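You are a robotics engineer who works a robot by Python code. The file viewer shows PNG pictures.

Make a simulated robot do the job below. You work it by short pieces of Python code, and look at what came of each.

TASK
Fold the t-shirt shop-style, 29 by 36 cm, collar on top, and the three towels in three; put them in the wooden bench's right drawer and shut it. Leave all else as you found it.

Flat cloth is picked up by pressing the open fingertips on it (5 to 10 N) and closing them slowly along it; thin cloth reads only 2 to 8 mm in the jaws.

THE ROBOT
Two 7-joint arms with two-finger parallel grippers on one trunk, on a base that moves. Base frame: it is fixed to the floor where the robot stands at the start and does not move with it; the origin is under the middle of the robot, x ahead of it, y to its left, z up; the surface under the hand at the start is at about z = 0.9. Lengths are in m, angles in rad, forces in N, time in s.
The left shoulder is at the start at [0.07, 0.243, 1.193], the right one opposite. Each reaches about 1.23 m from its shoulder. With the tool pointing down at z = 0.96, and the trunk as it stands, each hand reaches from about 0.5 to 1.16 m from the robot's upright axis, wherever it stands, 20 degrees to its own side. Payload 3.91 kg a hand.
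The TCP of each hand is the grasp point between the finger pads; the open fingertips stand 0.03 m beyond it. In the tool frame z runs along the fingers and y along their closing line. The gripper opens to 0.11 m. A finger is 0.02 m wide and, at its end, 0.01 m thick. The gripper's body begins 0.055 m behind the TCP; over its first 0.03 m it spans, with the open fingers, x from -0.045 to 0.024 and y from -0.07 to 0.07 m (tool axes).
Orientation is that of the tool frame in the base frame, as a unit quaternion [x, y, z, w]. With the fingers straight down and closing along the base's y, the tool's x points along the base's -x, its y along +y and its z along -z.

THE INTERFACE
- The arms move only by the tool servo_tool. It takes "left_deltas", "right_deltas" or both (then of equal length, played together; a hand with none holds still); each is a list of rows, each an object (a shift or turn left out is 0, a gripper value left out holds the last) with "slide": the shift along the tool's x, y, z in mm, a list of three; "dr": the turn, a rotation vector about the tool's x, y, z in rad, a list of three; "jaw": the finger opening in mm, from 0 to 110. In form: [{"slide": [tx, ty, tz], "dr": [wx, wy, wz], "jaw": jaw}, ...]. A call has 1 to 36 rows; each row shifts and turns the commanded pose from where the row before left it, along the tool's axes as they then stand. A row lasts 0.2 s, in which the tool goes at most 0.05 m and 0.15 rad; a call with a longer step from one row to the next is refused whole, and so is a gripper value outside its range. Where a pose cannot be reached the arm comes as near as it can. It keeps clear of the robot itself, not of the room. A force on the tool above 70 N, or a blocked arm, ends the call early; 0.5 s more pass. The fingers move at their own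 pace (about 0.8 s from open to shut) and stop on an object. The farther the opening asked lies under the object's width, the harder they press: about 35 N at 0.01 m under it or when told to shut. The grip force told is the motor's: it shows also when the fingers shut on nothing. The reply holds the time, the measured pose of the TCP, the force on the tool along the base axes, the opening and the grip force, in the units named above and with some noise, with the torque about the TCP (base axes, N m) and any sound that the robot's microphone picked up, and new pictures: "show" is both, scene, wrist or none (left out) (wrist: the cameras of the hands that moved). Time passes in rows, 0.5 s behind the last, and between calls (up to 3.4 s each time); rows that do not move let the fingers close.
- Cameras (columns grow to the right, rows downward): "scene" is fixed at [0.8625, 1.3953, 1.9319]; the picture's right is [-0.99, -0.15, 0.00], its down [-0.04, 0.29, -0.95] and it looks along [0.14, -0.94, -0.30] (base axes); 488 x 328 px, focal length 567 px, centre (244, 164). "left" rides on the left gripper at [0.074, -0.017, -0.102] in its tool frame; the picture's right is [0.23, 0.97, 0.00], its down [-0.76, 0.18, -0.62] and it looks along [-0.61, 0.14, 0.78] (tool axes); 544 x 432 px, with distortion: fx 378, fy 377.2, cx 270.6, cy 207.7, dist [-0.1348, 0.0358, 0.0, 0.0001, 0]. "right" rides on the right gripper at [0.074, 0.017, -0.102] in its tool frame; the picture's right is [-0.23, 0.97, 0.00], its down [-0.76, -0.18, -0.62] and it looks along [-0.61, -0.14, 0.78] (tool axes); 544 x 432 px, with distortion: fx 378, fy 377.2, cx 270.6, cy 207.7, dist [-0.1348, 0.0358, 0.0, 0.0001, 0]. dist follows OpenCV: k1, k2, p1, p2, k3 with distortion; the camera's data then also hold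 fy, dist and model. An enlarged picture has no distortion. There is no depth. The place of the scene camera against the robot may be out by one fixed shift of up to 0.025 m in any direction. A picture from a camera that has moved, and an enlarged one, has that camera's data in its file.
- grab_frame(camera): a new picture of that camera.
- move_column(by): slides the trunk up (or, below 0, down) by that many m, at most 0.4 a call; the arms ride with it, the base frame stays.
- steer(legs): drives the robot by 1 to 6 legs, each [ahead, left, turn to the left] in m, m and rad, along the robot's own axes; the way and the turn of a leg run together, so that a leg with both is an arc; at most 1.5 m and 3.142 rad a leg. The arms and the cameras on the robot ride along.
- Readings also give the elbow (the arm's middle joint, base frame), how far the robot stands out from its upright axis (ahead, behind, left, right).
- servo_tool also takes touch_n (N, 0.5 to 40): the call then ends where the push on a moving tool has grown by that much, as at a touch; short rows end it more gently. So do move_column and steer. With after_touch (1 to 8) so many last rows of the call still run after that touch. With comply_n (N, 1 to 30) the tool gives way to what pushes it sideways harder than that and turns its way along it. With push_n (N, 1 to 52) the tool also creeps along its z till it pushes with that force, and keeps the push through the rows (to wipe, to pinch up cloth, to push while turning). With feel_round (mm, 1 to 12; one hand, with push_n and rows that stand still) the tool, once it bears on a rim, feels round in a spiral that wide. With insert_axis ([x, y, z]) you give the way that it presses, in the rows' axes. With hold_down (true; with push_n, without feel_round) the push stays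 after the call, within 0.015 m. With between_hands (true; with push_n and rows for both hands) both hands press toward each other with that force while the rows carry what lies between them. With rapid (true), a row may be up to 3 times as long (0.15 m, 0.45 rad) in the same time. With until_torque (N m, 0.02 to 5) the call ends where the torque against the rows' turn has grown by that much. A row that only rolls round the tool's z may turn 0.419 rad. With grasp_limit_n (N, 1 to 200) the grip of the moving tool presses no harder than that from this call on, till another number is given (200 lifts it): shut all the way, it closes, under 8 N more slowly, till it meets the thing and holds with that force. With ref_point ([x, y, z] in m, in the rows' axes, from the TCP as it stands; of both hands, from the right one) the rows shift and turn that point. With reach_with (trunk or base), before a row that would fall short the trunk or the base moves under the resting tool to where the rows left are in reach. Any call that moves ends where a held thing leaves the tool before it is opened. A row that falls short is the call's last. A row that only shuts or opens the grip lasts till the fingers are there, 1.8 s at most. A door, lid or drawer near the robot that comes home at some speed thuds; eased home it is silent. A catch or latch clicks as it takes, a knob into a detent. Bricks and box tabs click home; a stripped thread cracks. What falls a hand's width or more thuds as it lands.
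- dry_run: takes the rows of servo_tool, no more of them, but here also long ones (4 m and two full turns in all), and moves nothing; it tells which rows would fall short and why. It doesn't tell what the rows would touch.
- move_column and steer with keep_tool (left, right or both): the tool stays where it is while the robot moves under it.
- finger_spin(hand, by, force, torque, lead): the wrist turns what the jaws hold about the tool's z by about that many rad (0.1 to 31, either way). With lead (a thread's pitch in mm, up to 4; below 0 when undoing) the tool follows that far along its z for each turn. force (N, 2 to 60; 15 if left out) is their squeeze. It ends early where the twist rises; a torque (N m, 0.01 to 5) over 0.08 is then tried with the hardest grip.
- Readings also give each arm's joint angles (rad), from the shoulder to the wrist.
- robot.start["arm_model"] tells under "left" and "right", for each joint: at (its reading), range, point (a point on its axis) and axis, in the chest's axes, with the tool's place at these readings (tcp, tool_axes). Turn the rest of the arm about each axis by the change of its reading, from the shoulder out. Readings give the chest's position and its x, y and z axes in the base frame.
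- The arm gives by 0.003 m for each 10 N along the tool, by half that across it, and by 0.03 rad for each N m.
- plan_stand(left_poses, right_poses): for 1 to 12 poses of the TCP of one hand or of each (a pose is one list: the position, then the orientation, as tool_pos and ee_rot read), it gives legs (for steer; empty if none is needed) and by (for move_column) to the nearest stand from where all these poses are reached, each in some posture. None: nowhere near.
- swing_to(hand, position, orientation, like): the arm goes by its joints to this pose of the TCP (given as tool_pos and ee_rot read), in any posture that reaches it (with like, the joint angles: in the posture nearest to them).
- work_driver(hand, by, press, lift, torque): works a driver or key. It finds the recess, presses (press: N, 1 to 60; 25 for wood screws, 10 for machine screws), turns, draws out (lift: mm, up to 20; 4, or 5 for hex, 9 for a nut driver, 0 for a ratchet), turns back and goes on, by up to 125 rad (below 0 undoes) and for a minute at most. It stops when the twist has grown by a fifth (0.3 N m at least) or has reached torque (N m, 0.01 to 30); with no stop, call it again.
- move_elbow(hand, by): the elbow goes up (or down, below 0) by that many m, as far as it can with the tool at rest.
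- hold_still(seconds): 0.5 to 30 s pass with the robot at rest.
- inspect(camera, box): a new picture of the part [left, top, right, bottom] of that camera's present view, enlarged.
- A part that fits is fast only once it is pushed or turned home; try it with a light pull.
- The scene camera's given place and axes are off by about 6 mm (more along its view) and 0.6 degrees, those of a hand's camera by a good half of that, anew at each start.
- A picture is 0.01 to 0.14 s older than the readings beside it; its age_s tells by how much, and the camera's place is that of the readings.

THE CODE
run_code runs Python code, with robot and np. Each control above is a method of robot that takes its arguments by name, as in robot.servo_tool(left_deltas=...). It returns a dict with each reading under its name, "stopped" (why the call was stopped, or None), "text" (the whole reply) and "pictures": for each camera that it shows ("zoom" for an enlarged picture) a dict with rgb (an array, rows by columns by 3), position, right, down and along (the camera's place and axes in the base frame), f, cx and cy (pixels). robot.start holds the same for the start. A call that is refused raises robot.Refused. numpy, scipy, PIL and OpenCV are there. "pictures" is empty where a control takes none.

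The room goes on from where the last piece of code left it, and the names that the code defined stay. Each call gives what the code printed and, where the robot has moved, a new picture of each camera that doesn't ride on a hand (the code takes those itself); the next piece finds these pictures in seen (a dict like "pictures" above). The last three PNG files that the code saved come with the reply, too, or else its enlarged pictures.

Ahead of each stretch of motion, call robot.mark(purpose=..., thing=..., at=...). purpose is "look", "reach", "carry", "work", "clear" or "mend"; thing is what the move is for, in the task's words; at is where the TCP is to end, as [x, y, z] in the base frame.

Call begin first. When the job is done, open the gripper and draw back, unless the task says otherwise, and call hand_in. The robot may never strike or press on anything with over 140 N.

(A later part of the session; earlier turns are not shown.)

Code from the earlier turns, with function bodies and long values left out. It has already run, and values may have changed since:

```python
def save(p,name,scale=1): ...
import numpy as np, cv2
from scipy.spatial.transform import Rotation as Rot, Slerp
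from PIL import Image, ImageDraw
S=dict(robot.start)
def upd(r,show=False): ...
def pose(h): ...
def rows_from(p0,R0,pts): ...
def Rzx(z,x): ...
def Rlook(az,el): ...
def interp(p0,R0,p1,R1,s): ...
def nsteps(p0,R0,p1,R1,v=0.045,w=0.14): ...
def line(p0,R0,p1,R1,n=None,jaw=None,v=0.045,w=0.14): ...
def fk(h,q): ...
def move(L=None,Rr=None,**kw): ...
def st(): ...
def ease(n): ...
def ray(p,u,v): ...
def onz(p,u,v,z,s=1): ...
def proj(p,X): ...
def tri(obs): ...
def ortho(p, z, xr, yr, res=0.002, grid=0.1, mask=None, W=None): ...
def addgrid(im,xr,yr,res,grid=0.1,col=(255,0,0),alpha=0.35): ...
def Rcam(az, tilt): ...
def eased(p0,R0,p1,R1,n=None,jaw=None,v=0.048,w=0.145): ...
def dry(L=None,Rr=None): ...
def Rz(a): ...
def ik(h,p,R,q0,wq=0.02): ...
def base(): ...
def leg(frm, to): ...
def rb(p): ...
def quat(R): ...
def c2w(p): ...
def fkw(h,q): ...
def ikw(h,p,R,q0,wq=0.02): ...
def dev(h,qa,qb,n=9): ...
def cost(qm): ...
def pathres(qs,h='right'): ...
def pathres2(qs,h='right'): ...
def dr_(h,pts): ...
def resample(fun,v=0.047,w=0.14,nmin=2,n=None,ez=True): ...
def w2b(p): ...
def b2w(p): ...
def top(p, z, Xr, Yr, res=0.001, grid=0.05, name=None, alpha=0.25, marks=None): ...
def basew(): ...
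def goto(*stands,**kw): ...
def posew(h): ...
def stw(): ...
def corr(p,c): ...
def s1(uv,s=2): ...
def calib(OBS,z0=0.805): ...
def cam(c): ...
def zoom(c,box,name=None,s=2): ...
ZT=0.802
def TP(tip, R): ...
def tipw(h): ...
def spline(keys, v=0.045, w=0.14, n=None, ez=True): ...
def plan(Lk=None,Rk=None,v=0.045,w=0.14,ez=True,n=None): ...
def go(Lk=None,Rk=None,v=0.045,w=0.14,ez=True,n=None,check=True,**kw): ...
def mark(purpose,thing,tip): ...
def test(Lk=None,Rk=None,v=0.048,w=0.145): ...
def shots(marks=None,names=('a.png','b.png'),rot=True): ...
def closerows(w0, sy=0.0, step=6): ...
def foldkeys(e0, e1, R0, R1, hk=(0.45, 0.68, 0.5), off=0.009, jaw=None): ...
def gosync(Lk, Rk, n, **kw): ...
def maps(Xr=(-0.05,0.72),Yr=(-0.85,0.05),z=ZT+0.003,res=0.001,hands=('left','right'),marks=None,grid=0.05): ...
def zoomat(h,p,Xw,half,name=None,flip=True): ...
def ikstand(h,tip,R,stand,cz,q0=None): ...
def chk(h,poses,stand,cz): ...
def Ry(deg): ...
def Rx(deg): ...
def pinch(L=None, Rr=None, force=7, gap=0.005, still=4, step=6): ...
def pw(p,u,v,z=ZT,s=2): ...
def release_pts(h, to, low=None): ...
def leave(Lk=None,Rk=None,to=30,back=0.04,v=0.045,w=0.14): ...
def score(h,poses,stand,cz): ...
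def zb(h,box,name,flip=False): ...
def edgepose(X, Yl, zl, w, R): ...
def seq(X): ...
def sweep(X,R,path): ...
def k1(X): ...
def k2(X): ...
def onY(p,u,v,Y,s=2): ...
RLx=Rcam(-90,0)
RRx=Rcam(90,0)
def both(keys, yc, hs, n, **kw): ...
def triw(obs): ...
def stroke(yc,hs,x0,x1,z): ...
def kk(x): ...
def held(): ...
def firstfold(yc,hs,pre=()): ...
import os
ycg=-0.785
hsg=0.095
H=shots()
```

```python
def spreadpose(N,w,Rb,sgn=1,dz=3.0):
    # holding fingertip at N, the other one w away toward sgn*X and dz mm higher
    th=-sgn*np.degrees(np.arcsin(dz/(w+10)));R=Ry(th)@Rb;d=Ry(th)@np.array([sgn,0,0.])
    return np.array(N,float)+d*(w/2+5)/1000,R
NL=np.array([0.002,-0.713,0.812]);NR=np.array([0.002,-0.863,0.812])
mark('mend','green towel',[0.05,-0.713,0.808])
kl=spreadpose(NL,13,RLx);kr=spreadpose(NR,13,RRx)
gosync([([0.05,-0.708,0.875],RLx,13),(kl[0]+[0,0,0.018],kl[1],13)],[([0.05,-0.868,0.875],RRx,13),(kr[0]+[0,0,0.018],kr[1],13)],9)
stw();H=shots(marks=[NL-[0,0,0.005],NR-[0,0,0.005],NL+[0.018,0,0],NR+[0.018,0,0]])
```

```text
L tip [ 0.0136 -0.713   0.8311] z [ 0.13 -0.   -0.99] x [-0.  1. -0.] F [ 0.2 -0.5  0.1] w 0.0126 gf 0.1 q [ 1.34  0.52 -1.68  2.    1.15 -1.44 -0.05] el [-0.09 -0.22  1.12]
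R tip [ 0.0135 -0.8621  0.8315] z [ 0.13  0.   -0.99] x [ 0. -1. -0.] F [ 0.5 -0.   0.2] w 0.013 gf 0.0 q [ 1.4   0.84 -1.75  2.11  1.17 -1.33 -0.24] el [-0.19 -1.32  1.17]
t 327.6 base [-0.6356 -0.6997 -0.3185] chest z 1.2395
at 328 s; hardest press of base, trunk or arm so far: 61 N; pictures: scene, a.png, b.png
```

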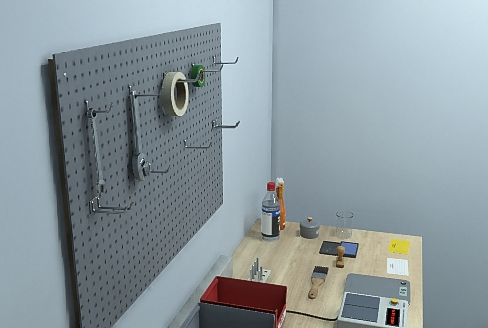

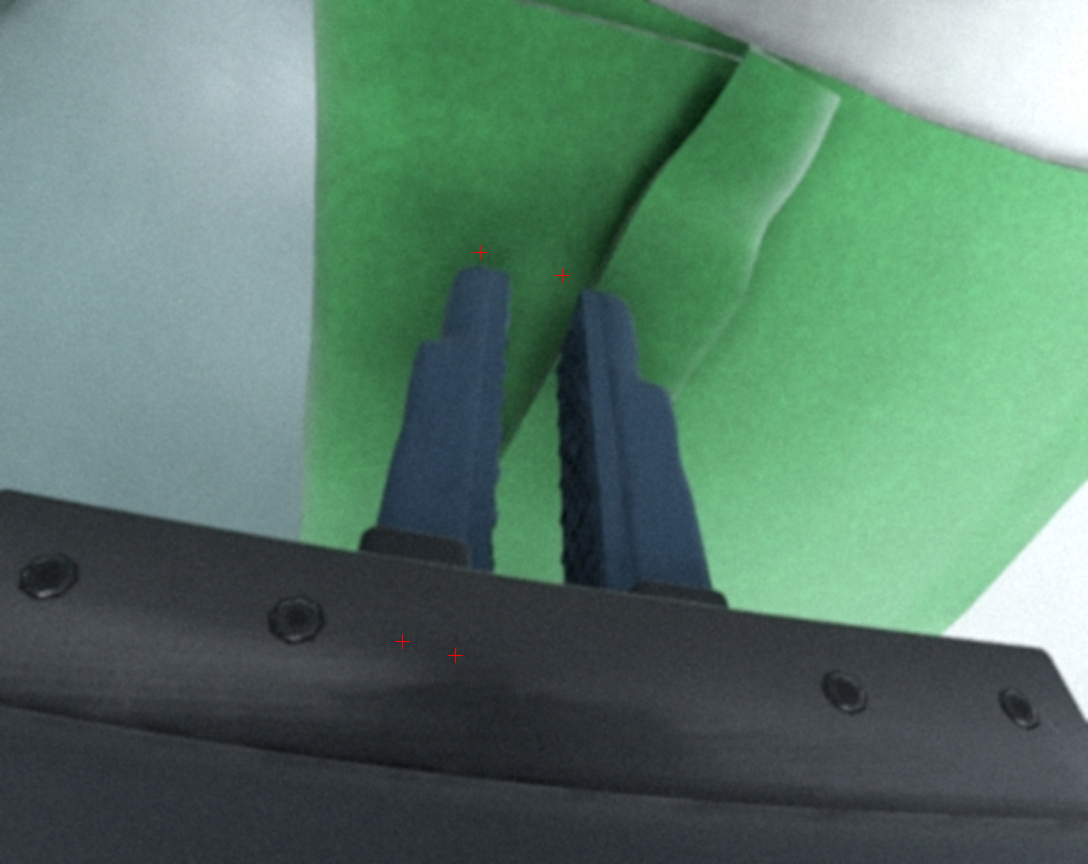

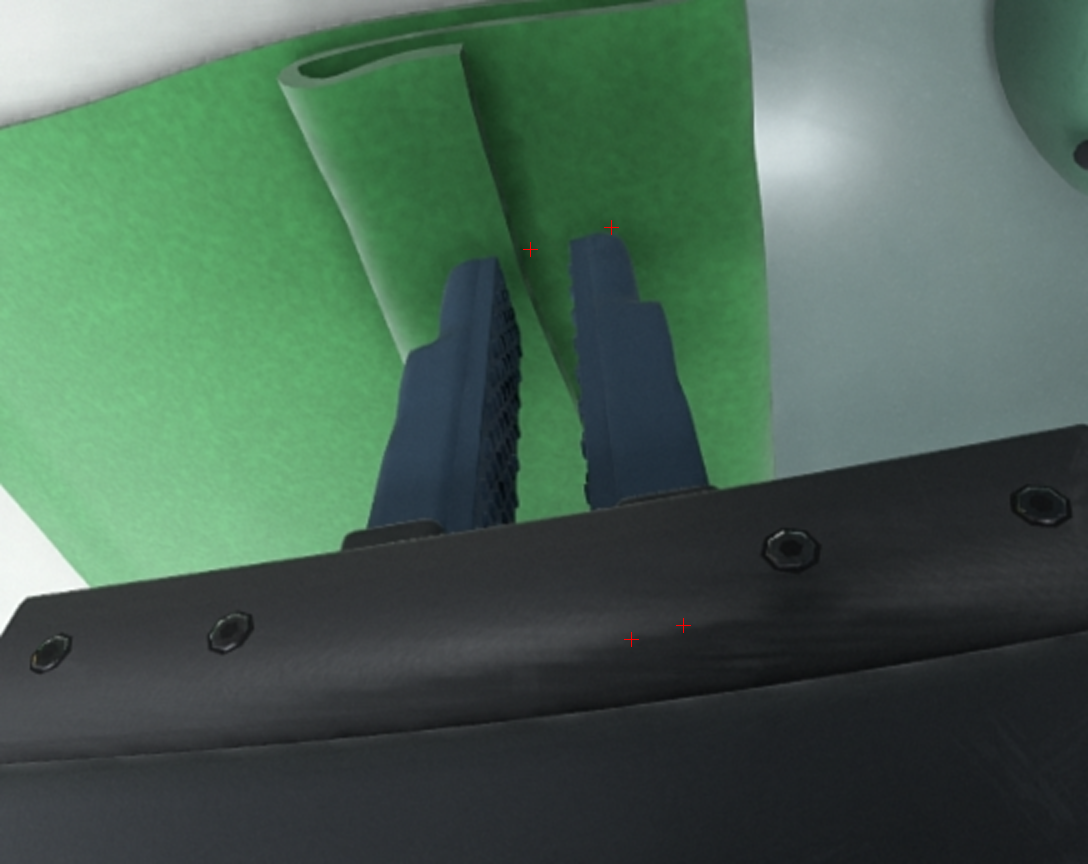

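```python
NL=np.array([0.005,-0.713,0.8085]);NR=np.array([0.004,-0.863,0.8085])
kl=spreadpose(NL,13,RLx);kr=spreadpose(NR,13,RRx)
go([(kl[0]+[0,0,0.002],kl[1],13)],[(kr[0]+[0,0,0.002],kr[1],13)],v=0.02)
upd(robot.servo_tool(left_deltas=[{}]*3,right_deltas=[{}]*3,push_n=4))
stw()
def spread(Rbs,w0,w1,sgn=1,dz=3.0,step=8,force=4):
    out=[]
    for h,Rb in zip(('left','right'),Rbs):
        if Rb is None: out.append(None);continue
        p,R=tipw(h);N=p-(spreadpose([0,0,0],w0,Rb,sgn,dz)[0])
        ws=list(np.arange(w0+step/2,w1,step))+[w1]
        out.append([(*TP(*spreadpose(N,max(w0,w-3),Rb,sgn,dz)),float(w)) for w in ws]+[(*TP(*spreadpose(N,w1,Rb,sgn,dz)),float(w1))])
    return move(*out,push_n=force)
spread((RLx,RRx),13,88)
stw();H=shots()
```

```text
L tip [ 0.0163 -0.7132  0.8097] z [ 0.13 -0.   -0.99] x [ 0.  1. -0.] F [-0.7 -0.6  2.6] w 0.0126 gf 0.0 q [ 1.31  0.52 -1.69  1.98  1.12 -1.42 -0.06] el [-0.1  -0.22  1.11]
R tip [ 0.0153 -0.8634  0.8109] z [ 0.13  0.   -0.99] x [ 0. -1. -0.] F [0.7 0.3 3.1] w 0.013 gf 0.1 q [ 1.37  0.83 -1.76  2.09  1.14 -1.31 -0.24] el [-0.19 -1.32  1.16]
t 330.2 base [-0.6357 -0.6997 -0.4331] chest z 1.2395
L tip [ 0.0537 -0.7129  0.809 ] z [ 0.03  0.   -1.  ] x [0. 1. 0.] F [-0.9 -0.1  2.9] w 0.0878 gf 0.0 q [ 1.31  0.5  -1.66  1.85  1.25 -1.43 -0.18] el [-0.09 -0.23  1.11]
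R tip [ 0.0534 -0.8639  0.8094] z [ 0.03  0.   -1.  ] x [-0.01 -1.   -0.  ] F [ 0.5 -0.6  2.6] w 0.0878 gf 0.0 q [ 1.38  0.79 -1.73  1.96  1.29 -1.33 -0.36] el [-0.17 -1.3   1.16]
t 332.9 base [-0.6357 -0.6997 -0.4331] chest z 1.2395
at 333 s; hardest press of base, trunk or arm so far: 61 N; pictures: scene, a.png, b.png
```

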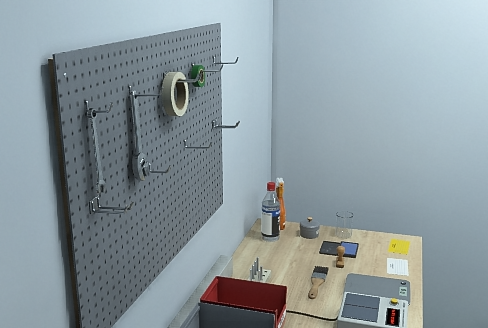

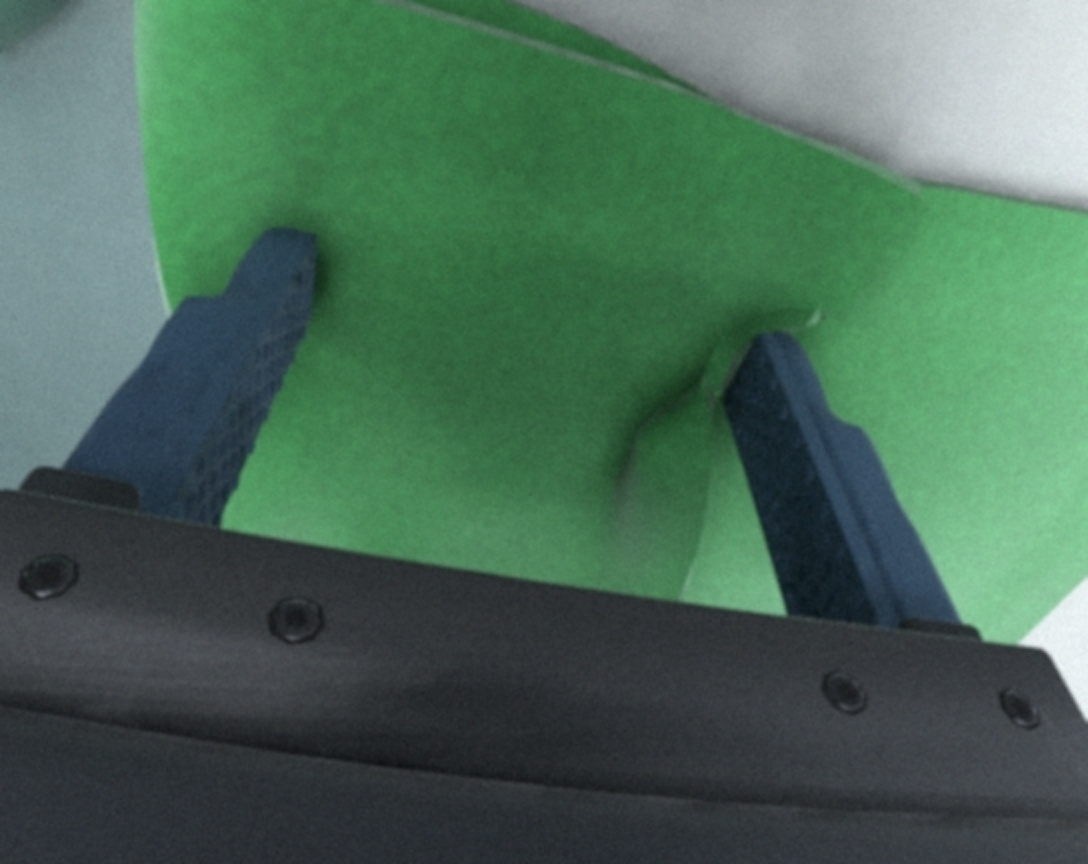

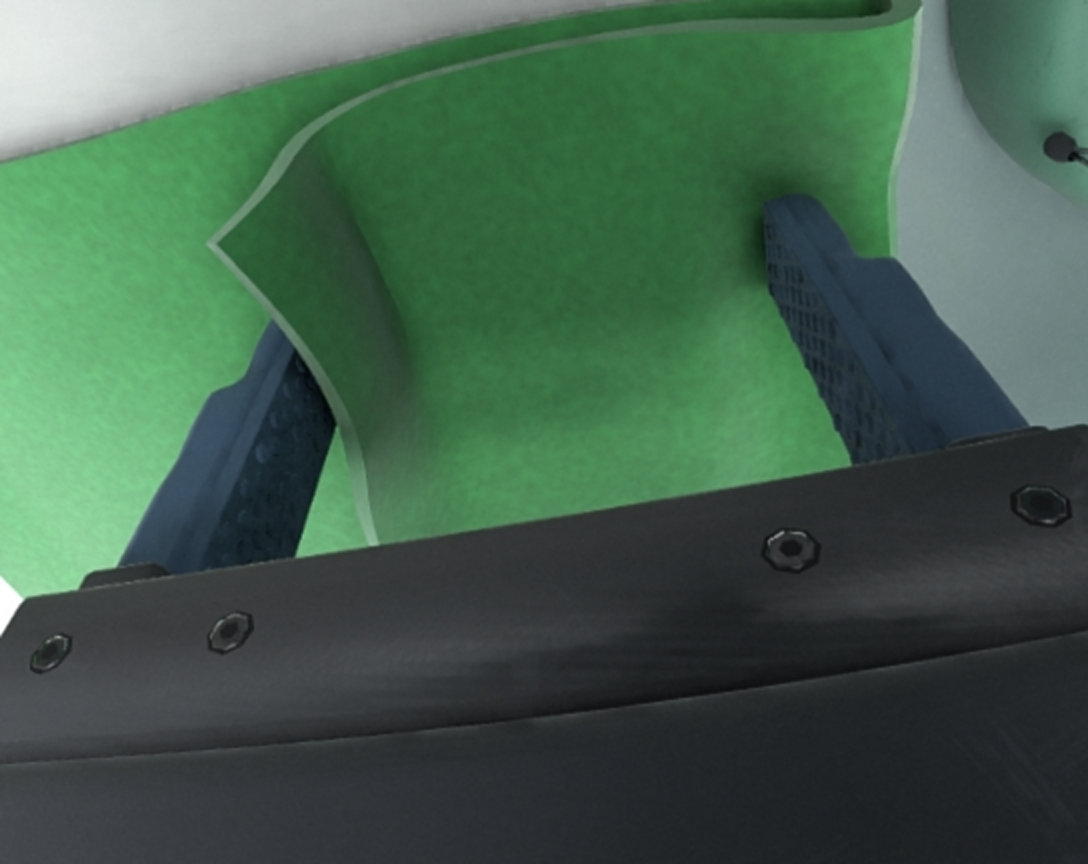

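```python
ptsL=[];ptsR=[]
for h,Rb,out in(('left',RLx,ptsL),('right',RRx,ptsR)):
    p,R=tipw(h);N=p-(spreadpose([0,0,0],88,Rb)[0])
    for w,dz in((98,4),(108,6),(108,7)):
        out.append((*TP(*spreadpose(N,w,Rb,1,dz)),float(w)))
    pe,Re=spreadpose(N,108,Rb,1,7)
    ye=-0.692 if h=='left' else -0.889
    out+=spline([(pe,Re,108),(pe+[0.002,0,0.03],Re,108),([0.11,(pe[1]+ye)/2,0.885],Rb,70),([0.19,ye,0.895],Rb,36)],n=10)
mark('reach','green towel',[0.21,-0.692,0.805])
print(dry(ptsL,ptsR)['text']);move(ptsL,ptsR)
stw();M=maps(Xr=(-0.1,0.35),Yr=(-1.0,-0.58),z=ZT+0.003,res=0.0006)
Image.fromarray(np.hstack([np.array(Image.open('a.png')),np.array(Image.open('b.png'))])).save('c.png');H=shots()
```

```text
every row is in reach
L tip [ 0.1907 -0.6921  0.895 ] z [ 0.   -0.01 -1.  ] x [-0.    1.   -0.01] F [-0.3 -0.  -0.1] w 0.0356 gf 0.0 q [ 1.41  0.45 -1.56  1.57  1.42 -1.5  -0.44] el [-0.07 -0.26  1.16]
R tip [ 0.1888 -0.8891  0.8954] z [ 0.01 -0.   -1.  ] x [-0. -1.  0.] F [0.8 0.  0.1] w 0.0356 gf 0.0 q [ 1.48  0.71 -1.66  1.67  1.47 -1.43 -0.61] el [-0.14 -1.27  1.2 ]
t 336.0 base [-0.6357 -0.6997 -0.4331] chest z 1.2398
at 336 s; hardest press of base, trunk or arm so far: 61 N; pictures: scene, c.png, a.png, b.png
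```

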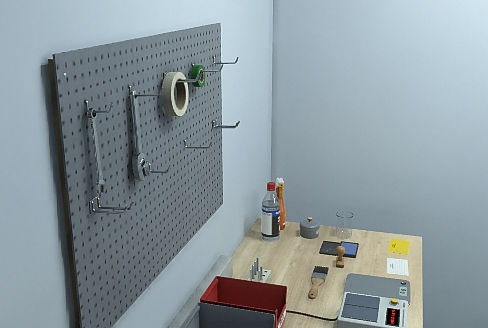

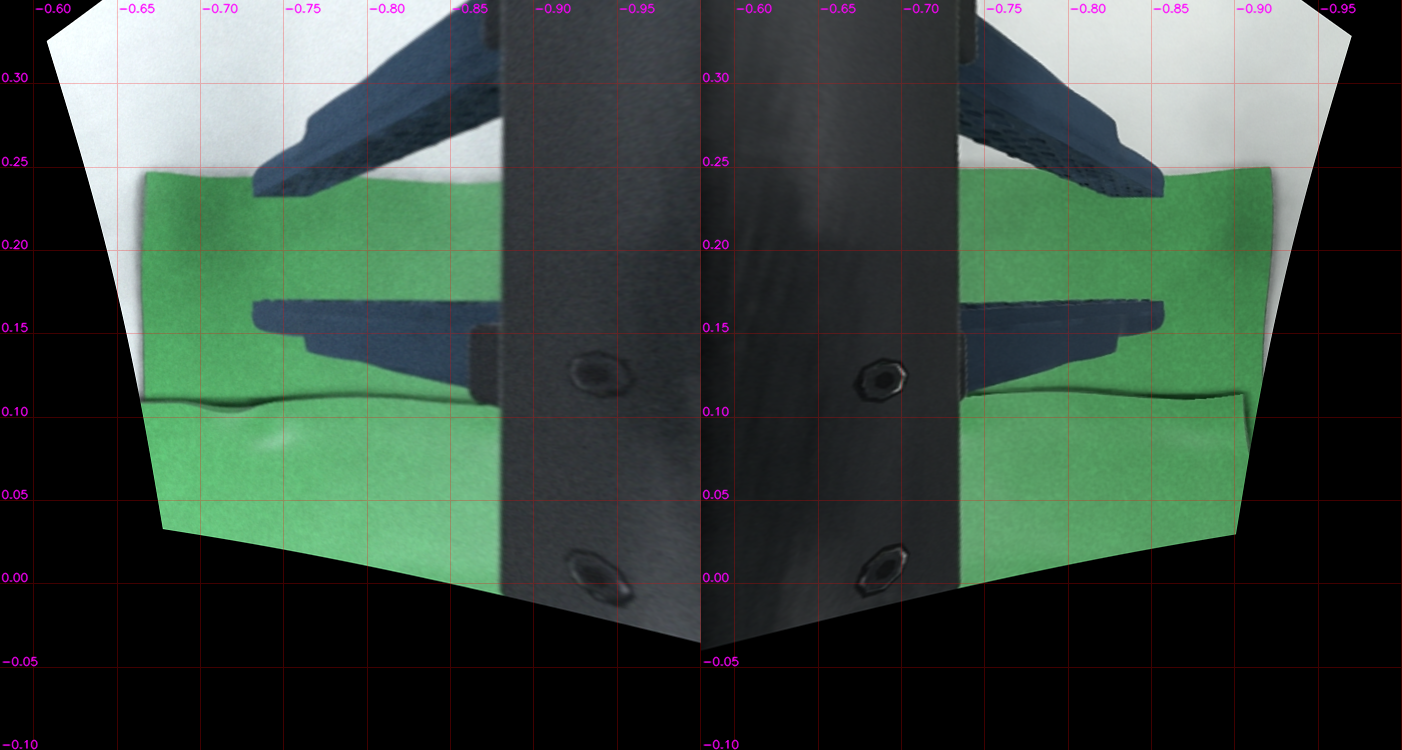

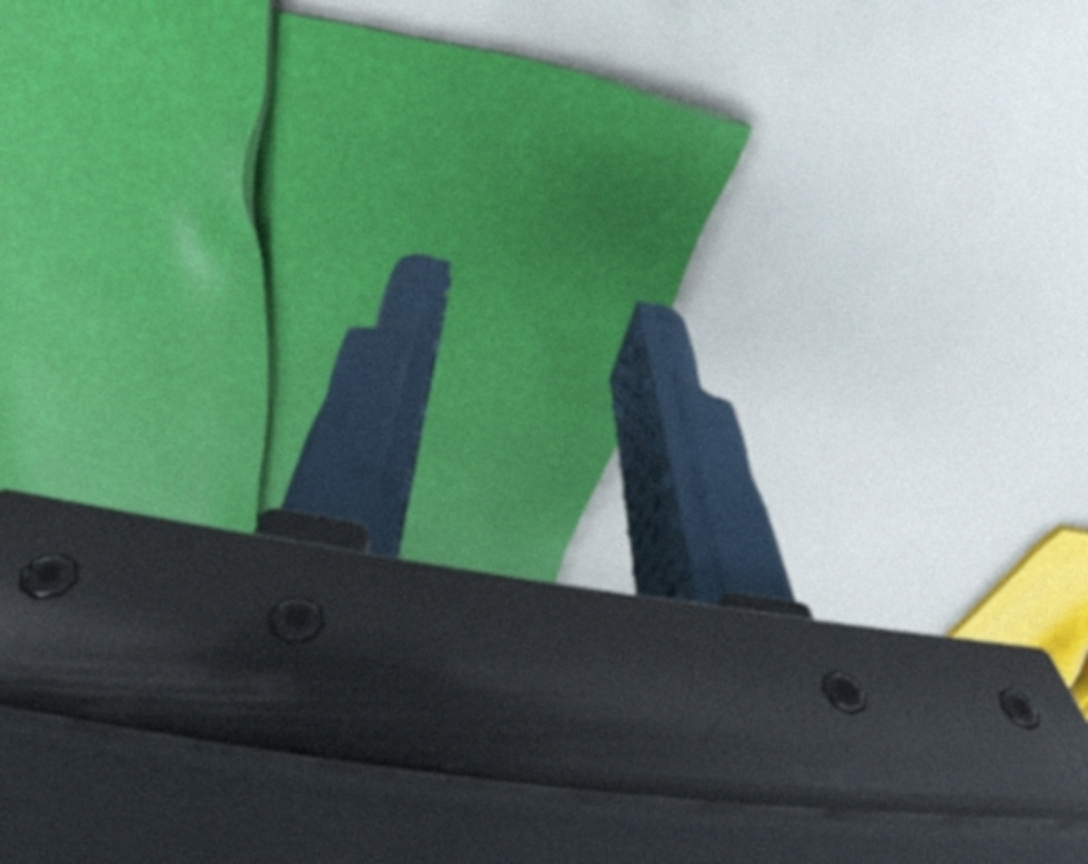

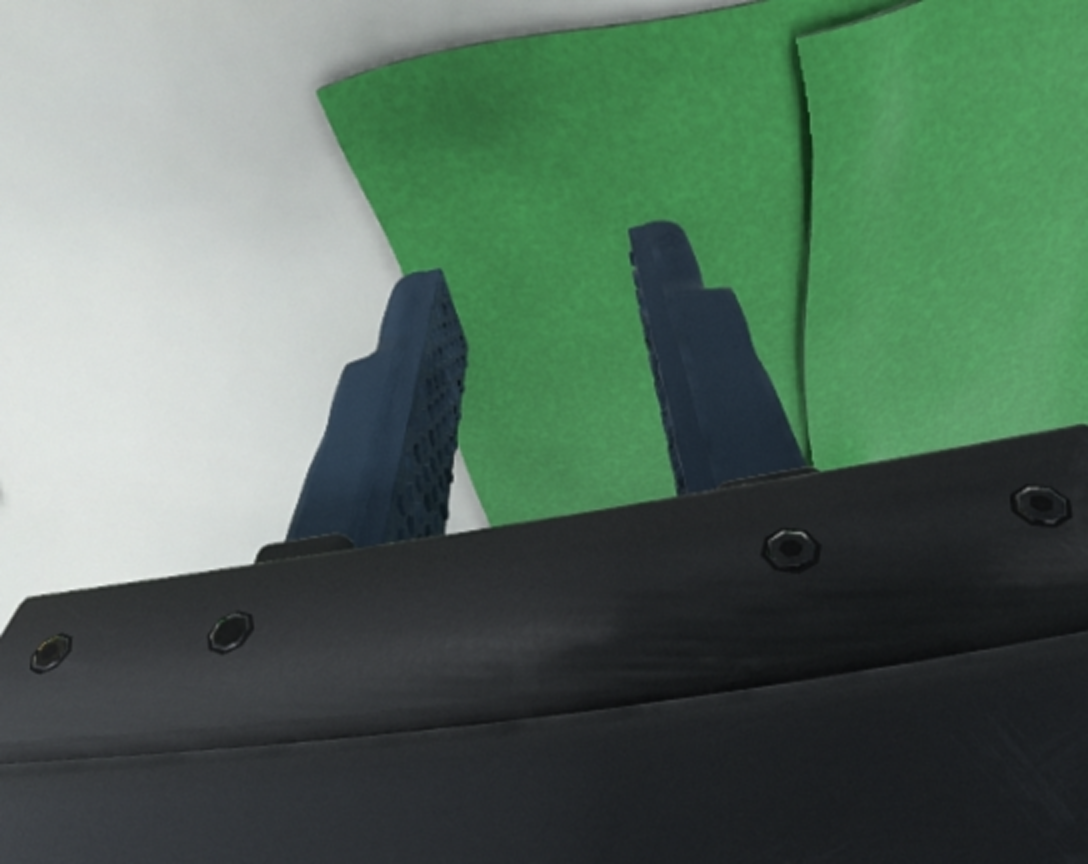

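```python
print(pw(H['left'],750,127,ZT+0.003),pw(H['left'],712,210,ZT+0.003),pw(H['right'],318,92,ZT+0.003),pw(H['right'],365,190,ZT+0.003))
pl=np.array([0.2445-0.006-0.018,-0.696,ZT+0.003]);pr=np.array([0.247-0.006-0.018,-0.892,ZT+0.003])
RRa=Rz(np.radians(4))@RRx;RLa=Rz(np.radians(-3))@RLx
r=pinch((pl,RLa,36,-1.7),(pr,RRa,36,1.7),force=8)
stw();H=shots()
```

```text
[ 0.2467 -0.6677  0.805 ] [ 0.2451 -0.6951  0.805 ] [ 0.2495 -0.9206  0.805 ] [ 0.2467 -0.8887  0.805 ]
contact {'left': (array([ 0.2204, -0.6955,  0.8034]), [0.9, 0.2, 7.6]), 'right': (array([ 0.2236, -0.8917,  0.8047]), [-0.6, -1.1, 7.3])}
L tip [ 0.1933 -0.6943  0.8034] z [ 0.  0. -1.] x [0.05 1.   0.  ] F [ 0.8 -0.7  8.2] w 0.0054 gf 6.4 q [ 1.33  0.42 -1.61  1.5   1.35 -1.41 -0.52] el [-0.07 -0.27  1.12]
R tip [ 0.1976 -0.8929  0.8049] z [ 0.01  0.   -1.  ] x [ 0.07 -1.   -0.  ] F [ 2.6  0.8 10.1] w 0.0061 gf 10.7 q [ 1.39  0.68 -1.69  1.58  1.41 -1.33 -0.72] el [-0.13 -1.26  1.16]
t 340.3 base [-0.6358 -0.6996 -0.3185] chest z 1.2398
at 340 s; hardest press of base, trunk or arm so far: 61 N; pictures: scene, a.png, b.png
```

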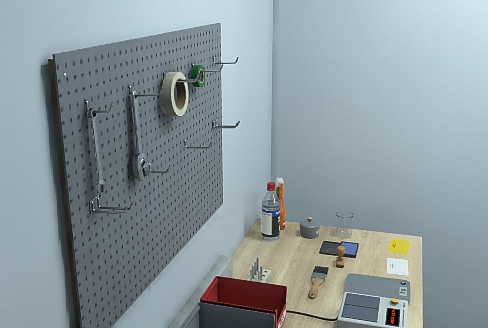

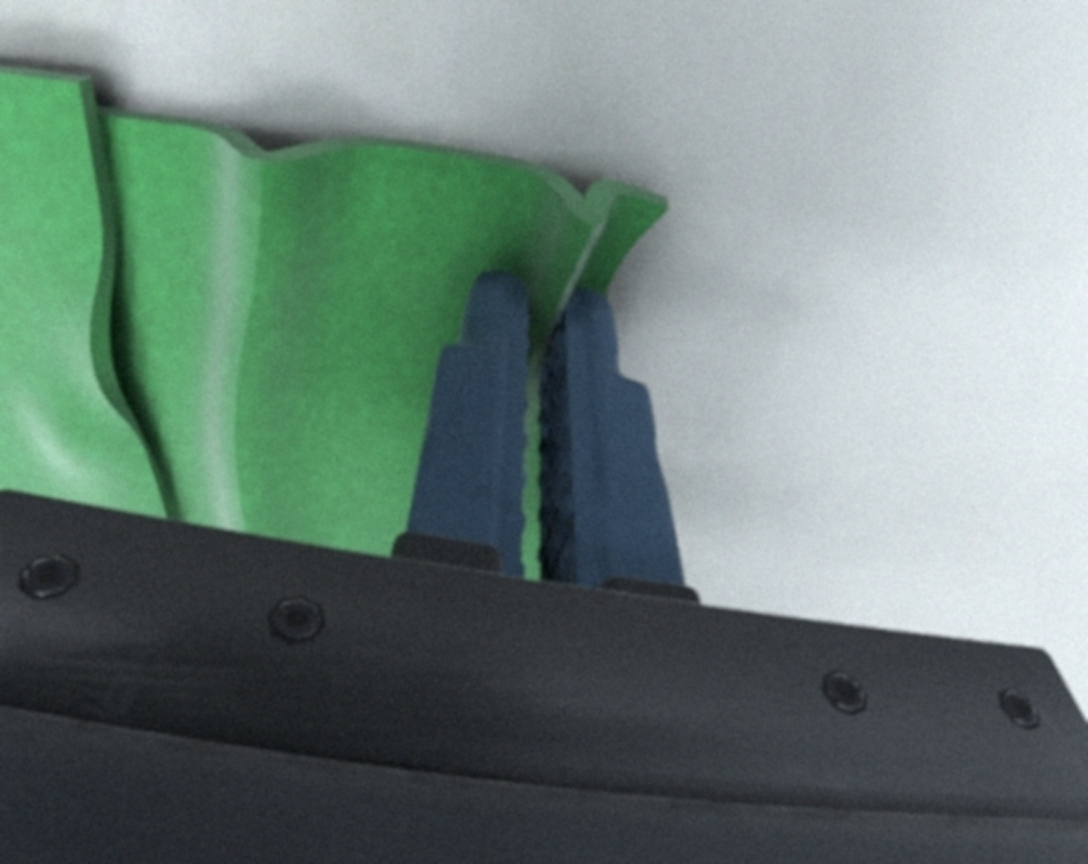

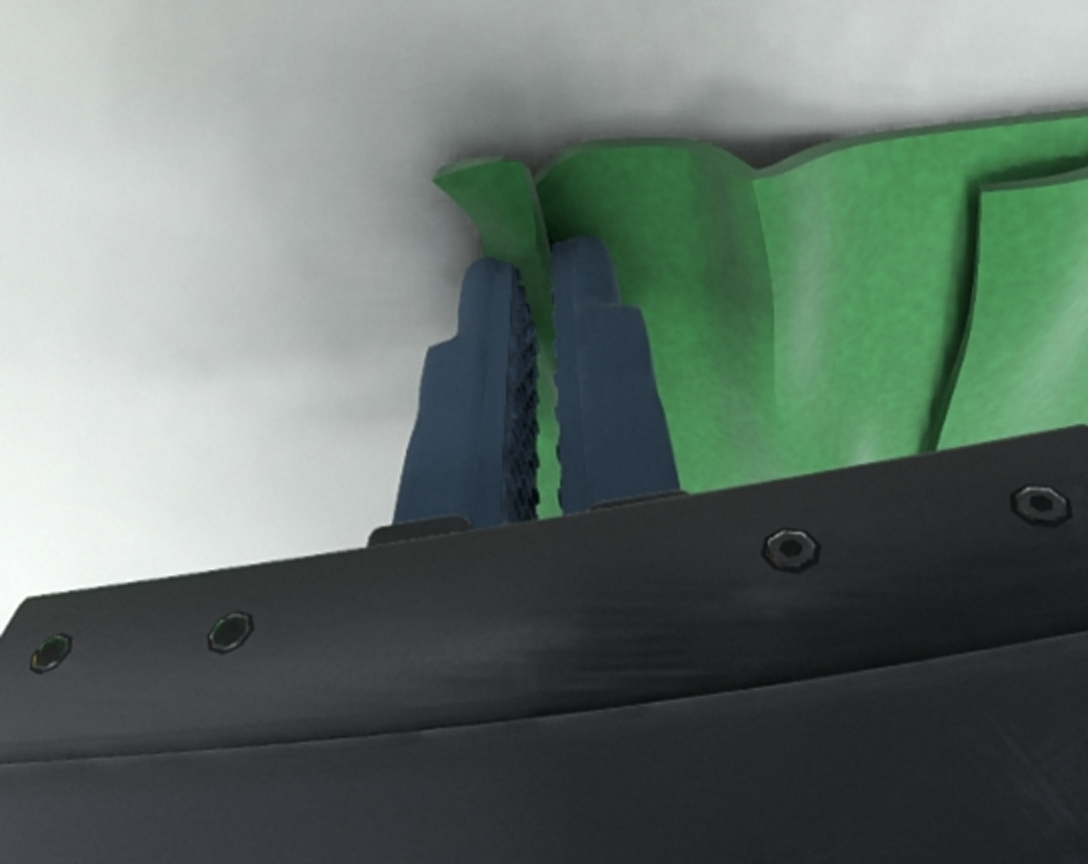

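```python
print(pw(H['left'],92,78,0.809),pw(H['right'],982,187,0.809))
e0l,Rl=tipw('left');e0r,Rr_=tipw('right')
e1l=np.array([0.011,-0.688,0.829]);e1r=np.array([0.012,-0.884,0.829])
Lk=foldkeys(e0l+[0.012,0,0],e1l,Rl,Ry(-42)@RLx,hk=(0.56,0.80,0.62),off=0)
Rk=foldkeys(e0r+[0.012,0,0],e1r,Rr_,Ry(-42)@RRx,hk=(0.56,0.80,0.62),off=0)
mark('work','green towel',e1l)
gosync(Lk,Rk,20)
stw();H=shots()
```

```text
[ 0.1115 -0.658   0.809 ] [ 0.1151 -0.9065  0.809 ]
L tip [ 0.0102 -0.6867  0.8253] z [ 0.67  0.   -0.74] x [-0.  1.  0.] F [ 0.2 -0.5  0.2] w 0.005 gf 6.0 q [ 1.26  0.58 -1.8   2.2   0.39 -1.54  0.2 ] el [-0.12 -0.2   1.09]
R tip [ 0.0107 -0.884   0.8265] z [ 0.66 -0.   -0.75] x [-0. -1.  0.] F [0.8 0.7 0.8] w 0.0036 gf 35.3 q [ 1.25  0.93 -1.79  2.3   0.34 -1.33  0.05] el [-0.24 -1.36  1.12]
t 344.7 base [-0.6357 -0.6997 -0.4331] chest z 1.2404
at 345 s; hardest press of base, trunk or arm so far: 61 N; pictures: scene, a.png, b.png
```

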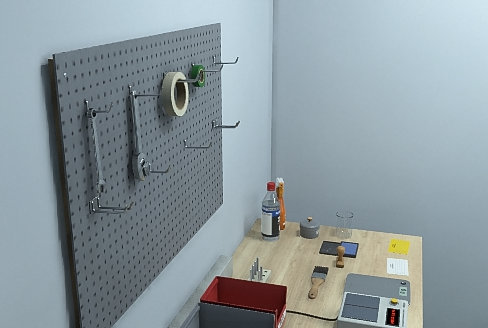

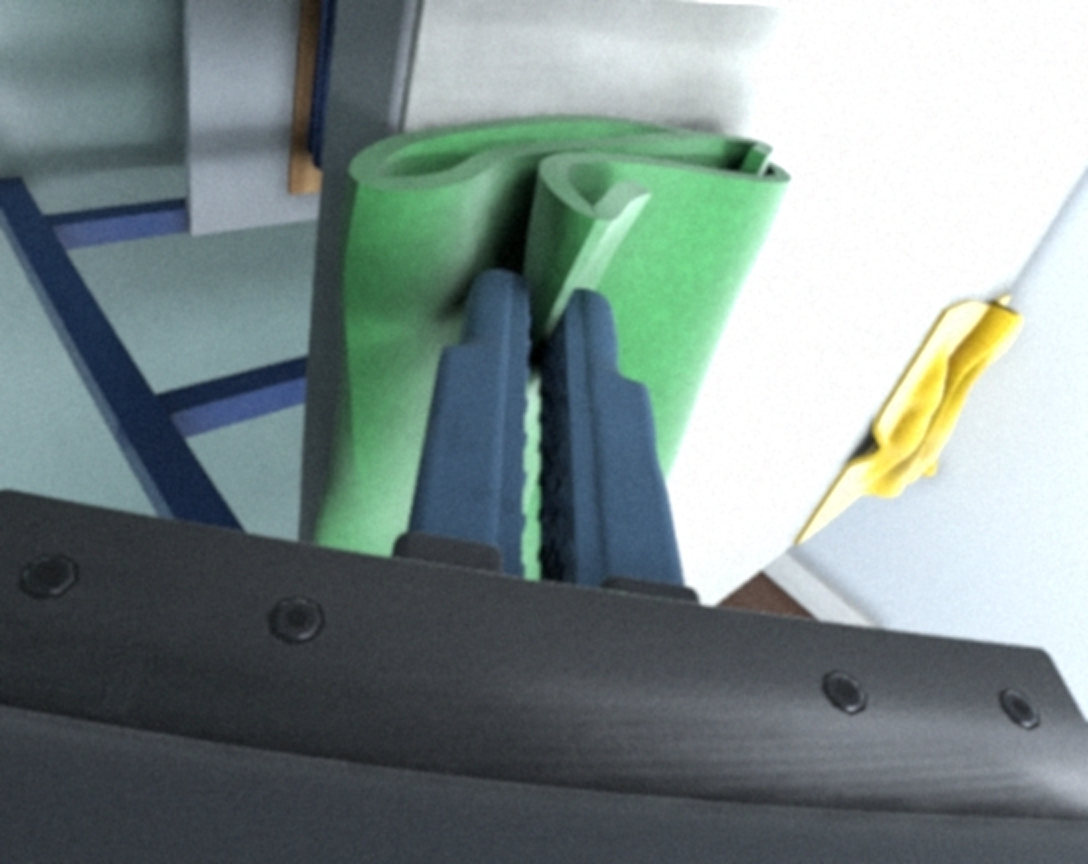

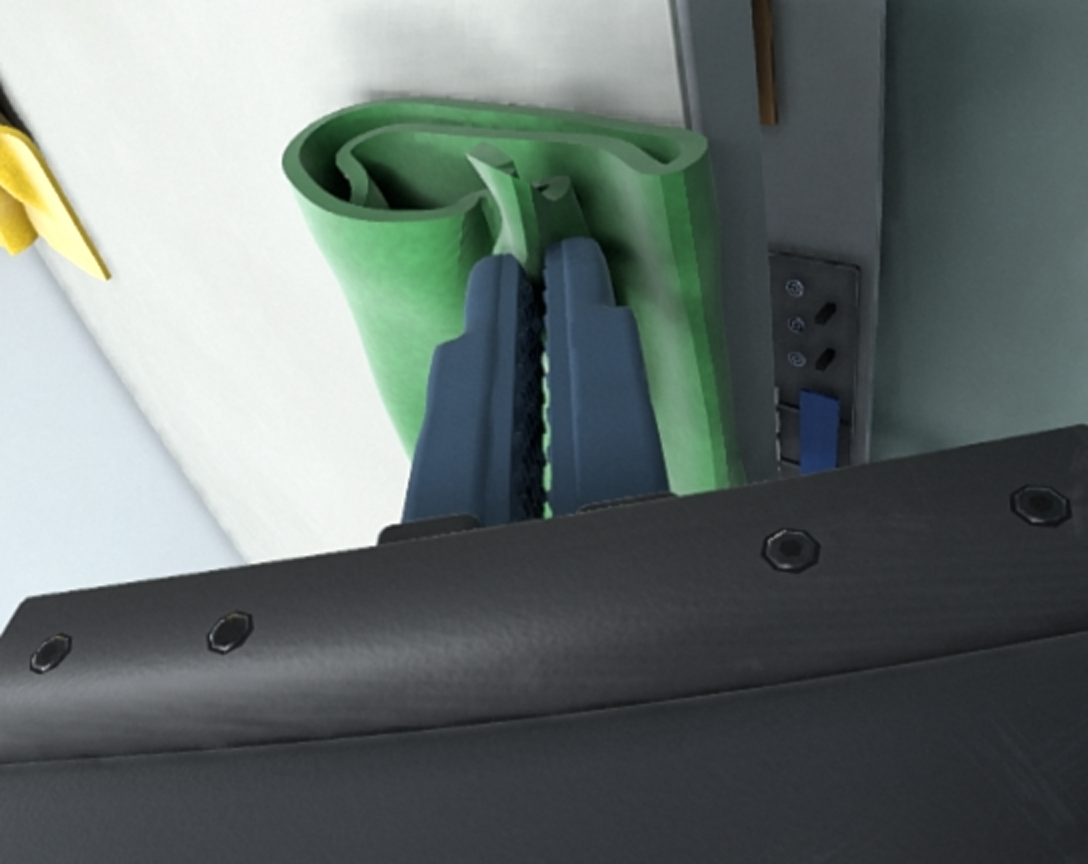

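```python
for nm,(u,v,z) in dict(f1=(350,170,0.808),f2=(790,178,0.812),inner=(765,146,0.81),bend=(540,170,0.82),bot=(580,117,0.802),edge=(403,128,0.801)).items(): print('L',nm,pw(H['left'],u,v,z))
for nm,(u,v,z) in dict(f1=(708,145,0.805),f2=(283,160,0.815),f2b=(410,450,0.815),inner=(338,160,0.812),bot=(420,98,0.802),edge=(692,125,0.801)).items(): print('R',nm,pw(H['right'],u,v,z))
```

```text
L f1 [-0.0257 -0.6601  0.808 ]
L f2 [ 0.1177 -0.6713  0.812 ]
L inner [ 0.0996 -0.6615  0.81  ]
L bend [ 0.0054 -0.6576  0.82  ]
L bot [ 0.0326 -0.6555  0.802 ]
L edge [-0.0113 -0.6564  0.801 ]
R f1 [-0.0152 -0.9082  0.805 ]
R f2 [ 0.1211 -0.9017  0.815 ]
R f2b [ 0.1205 -0.7873  0.815 ]
R inner [ 0.0961 -0.9015  0.812 ]
R bot [ 0.0656 -0.9148  0.802 ]
R edge [-0.0097 -0.9101  0.801 ]
at 345 s; hardest press of base, trunk or arm so far: 61 N; pictures: none, as the robot has not moved
```

```python
def brushoff(h,d,Rb,shift=0.0,tail=(),n=14,to=30):
    # let go of a flap's edge and leave along d (the way the edge is to fall), brushing it over
    d=np.array(d,float);up=np.array([0,0,1.]);p,R=tipw(h);ax=np.cross(d,up)
    t0=np.degrees(np.arccos(-R[2,2]));T=lambda t:Rot.from_rotvec(-ax*np.radians(t)).as_matrix()@Rb
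    assert Rot.from_matrix(T(t0).T@R).magnitude()<0.12,Rot.from_matrix(T(t0).T@R).magnitude()
    w0=S[h+'_grip_width']*1000;g=(to-w0)/2000;s,c=np.sin(np.radians(t0)),np.cos(np.radians(t0))
    p=p-d*shift;pts=[(*TP(p+d*shift/2,R),None),(*TP(p,R),None)] if shift is not None else []
    for f in(0.2,0.6,1.0): pts.append((*TP(p+(d*c+up*s)*g*f,R),to))
    p1=p+(d*c+up*s)*g
    keys=[(p1,R,to),(p+d*0.035+up*0.010,T(t0-10),to),(p+d*0.062+up*0.022,T(t0-15),to)]+list(tail)
    return pts+spline(keys,n=n)
mark('clear','green towel',[0.0,-0.70,0.96])
L=brushoff('left',[-1,0,0],RLx,0.005,[([-0.055,-0.69,0.90],Ry(-18)@RLx,36),([0.0,-0.70,0.96],Ry(-8)@RLx,36)],n=13)
R_=brushoff('right',[-1,0,0],RRx,0.010,[([-0.052,-0.887,0.90],Ry(-18)@RRx,36),([0.0,-0.92,0.96],Ry(-8)@RRx,36)],n=13)
t=dry(L,R_)['text'];print(t)
if 'every row' in t:
    move(L,R_);stw();H=shots()
```

```text
every row is in reach
L tip [ 0.0006 -0.7002  0.9609] z [ 0.14 -0.   -0.99] x [ 0.  1. -0.] F [ 0.  -0.3 -0.5] w 0.0364 gf 0.0 q [ 1.42  0.57 -1.52  2.1   1.3  -1.6  -0.04] el [-0.09 -0.2   1.17]
R tip [-0.0004 -0.9206  0.9599] z [ 0.15  0.01 -0.99] x [ 0.   -1.   -0.01] F [0.5 0.2 0.1] w 0.0356 gf 0.0 q [ 1.51  0.99 -1.62  2.22  1.33 -1.46 -0.33] el [-0.25 -1.38  1.22]
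t 348.8 base [-0.6357 -0.6997 -0.4331] chest z 1.2397
at 349 s; hardest press of base, trunk or arm so far: 61 N; pictures: scene, a.png, b.png
```

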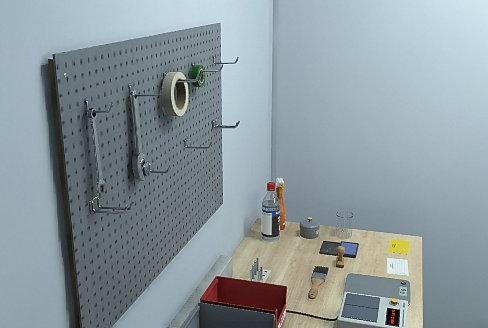

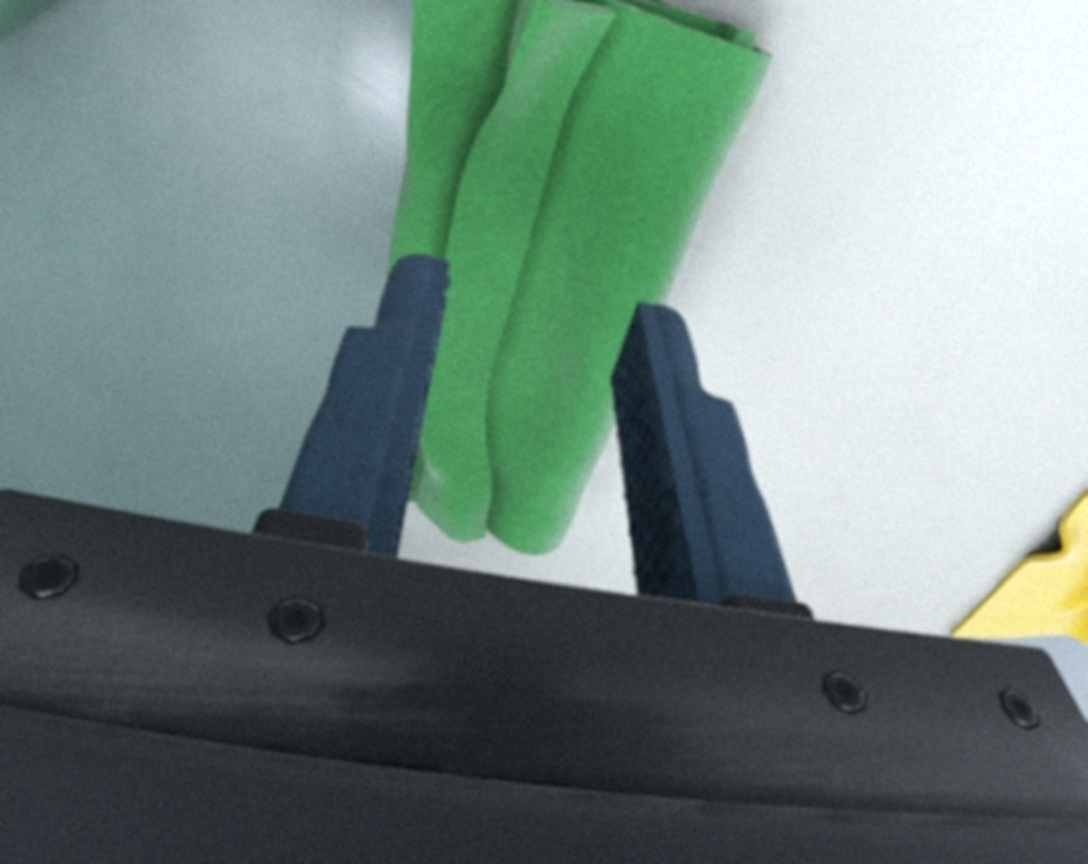

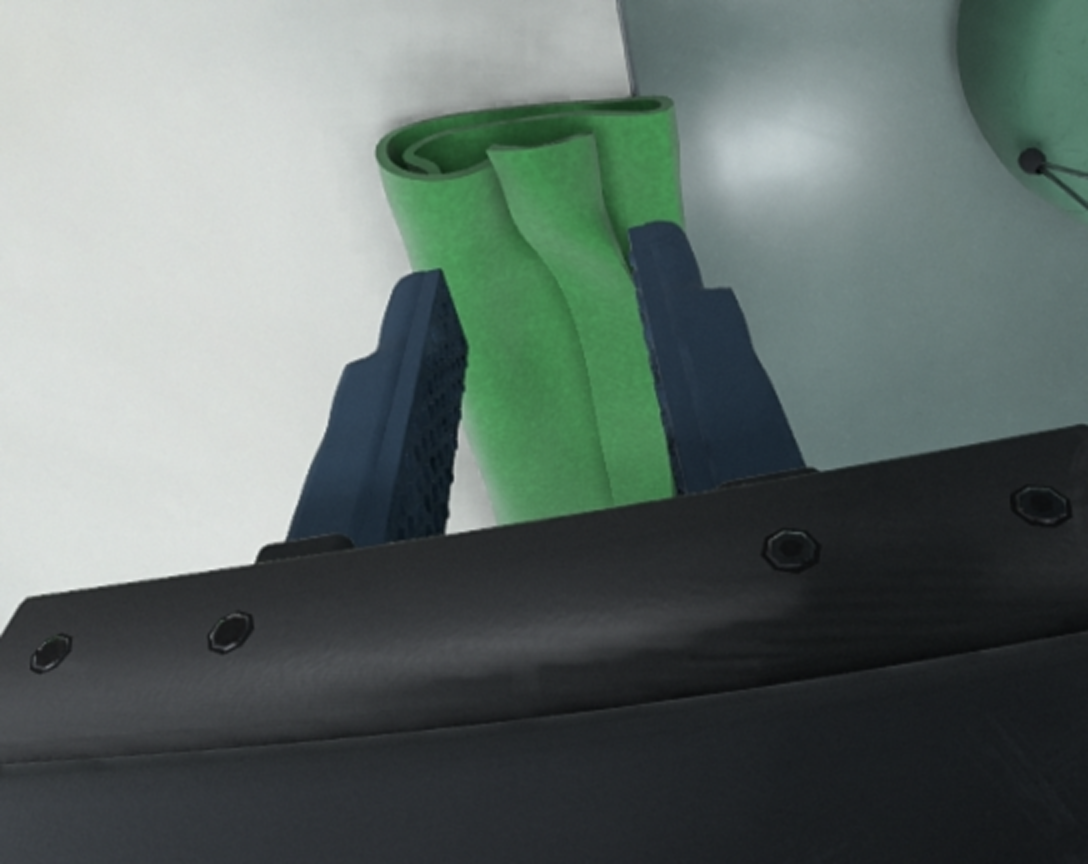

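```python
M=maps(Xr=(-0.08,0.2),Yr=(-0.96,-0.62),z=0.818,res=0.0004,grid=0.02)
Image.fromarray(np.hstack([np.array(Image.open('a.png')),np.array(Image.open('b.png'))])).save('c.png')
z=zb('right',[170,30,360,180],'b.png');z2=zb('left',[190,0,400,168],'a.png')
```

```text
at 349 s; hardest press of base, trunk or arm so far: 61 N; pictures: c.png, b.png, a.png
```

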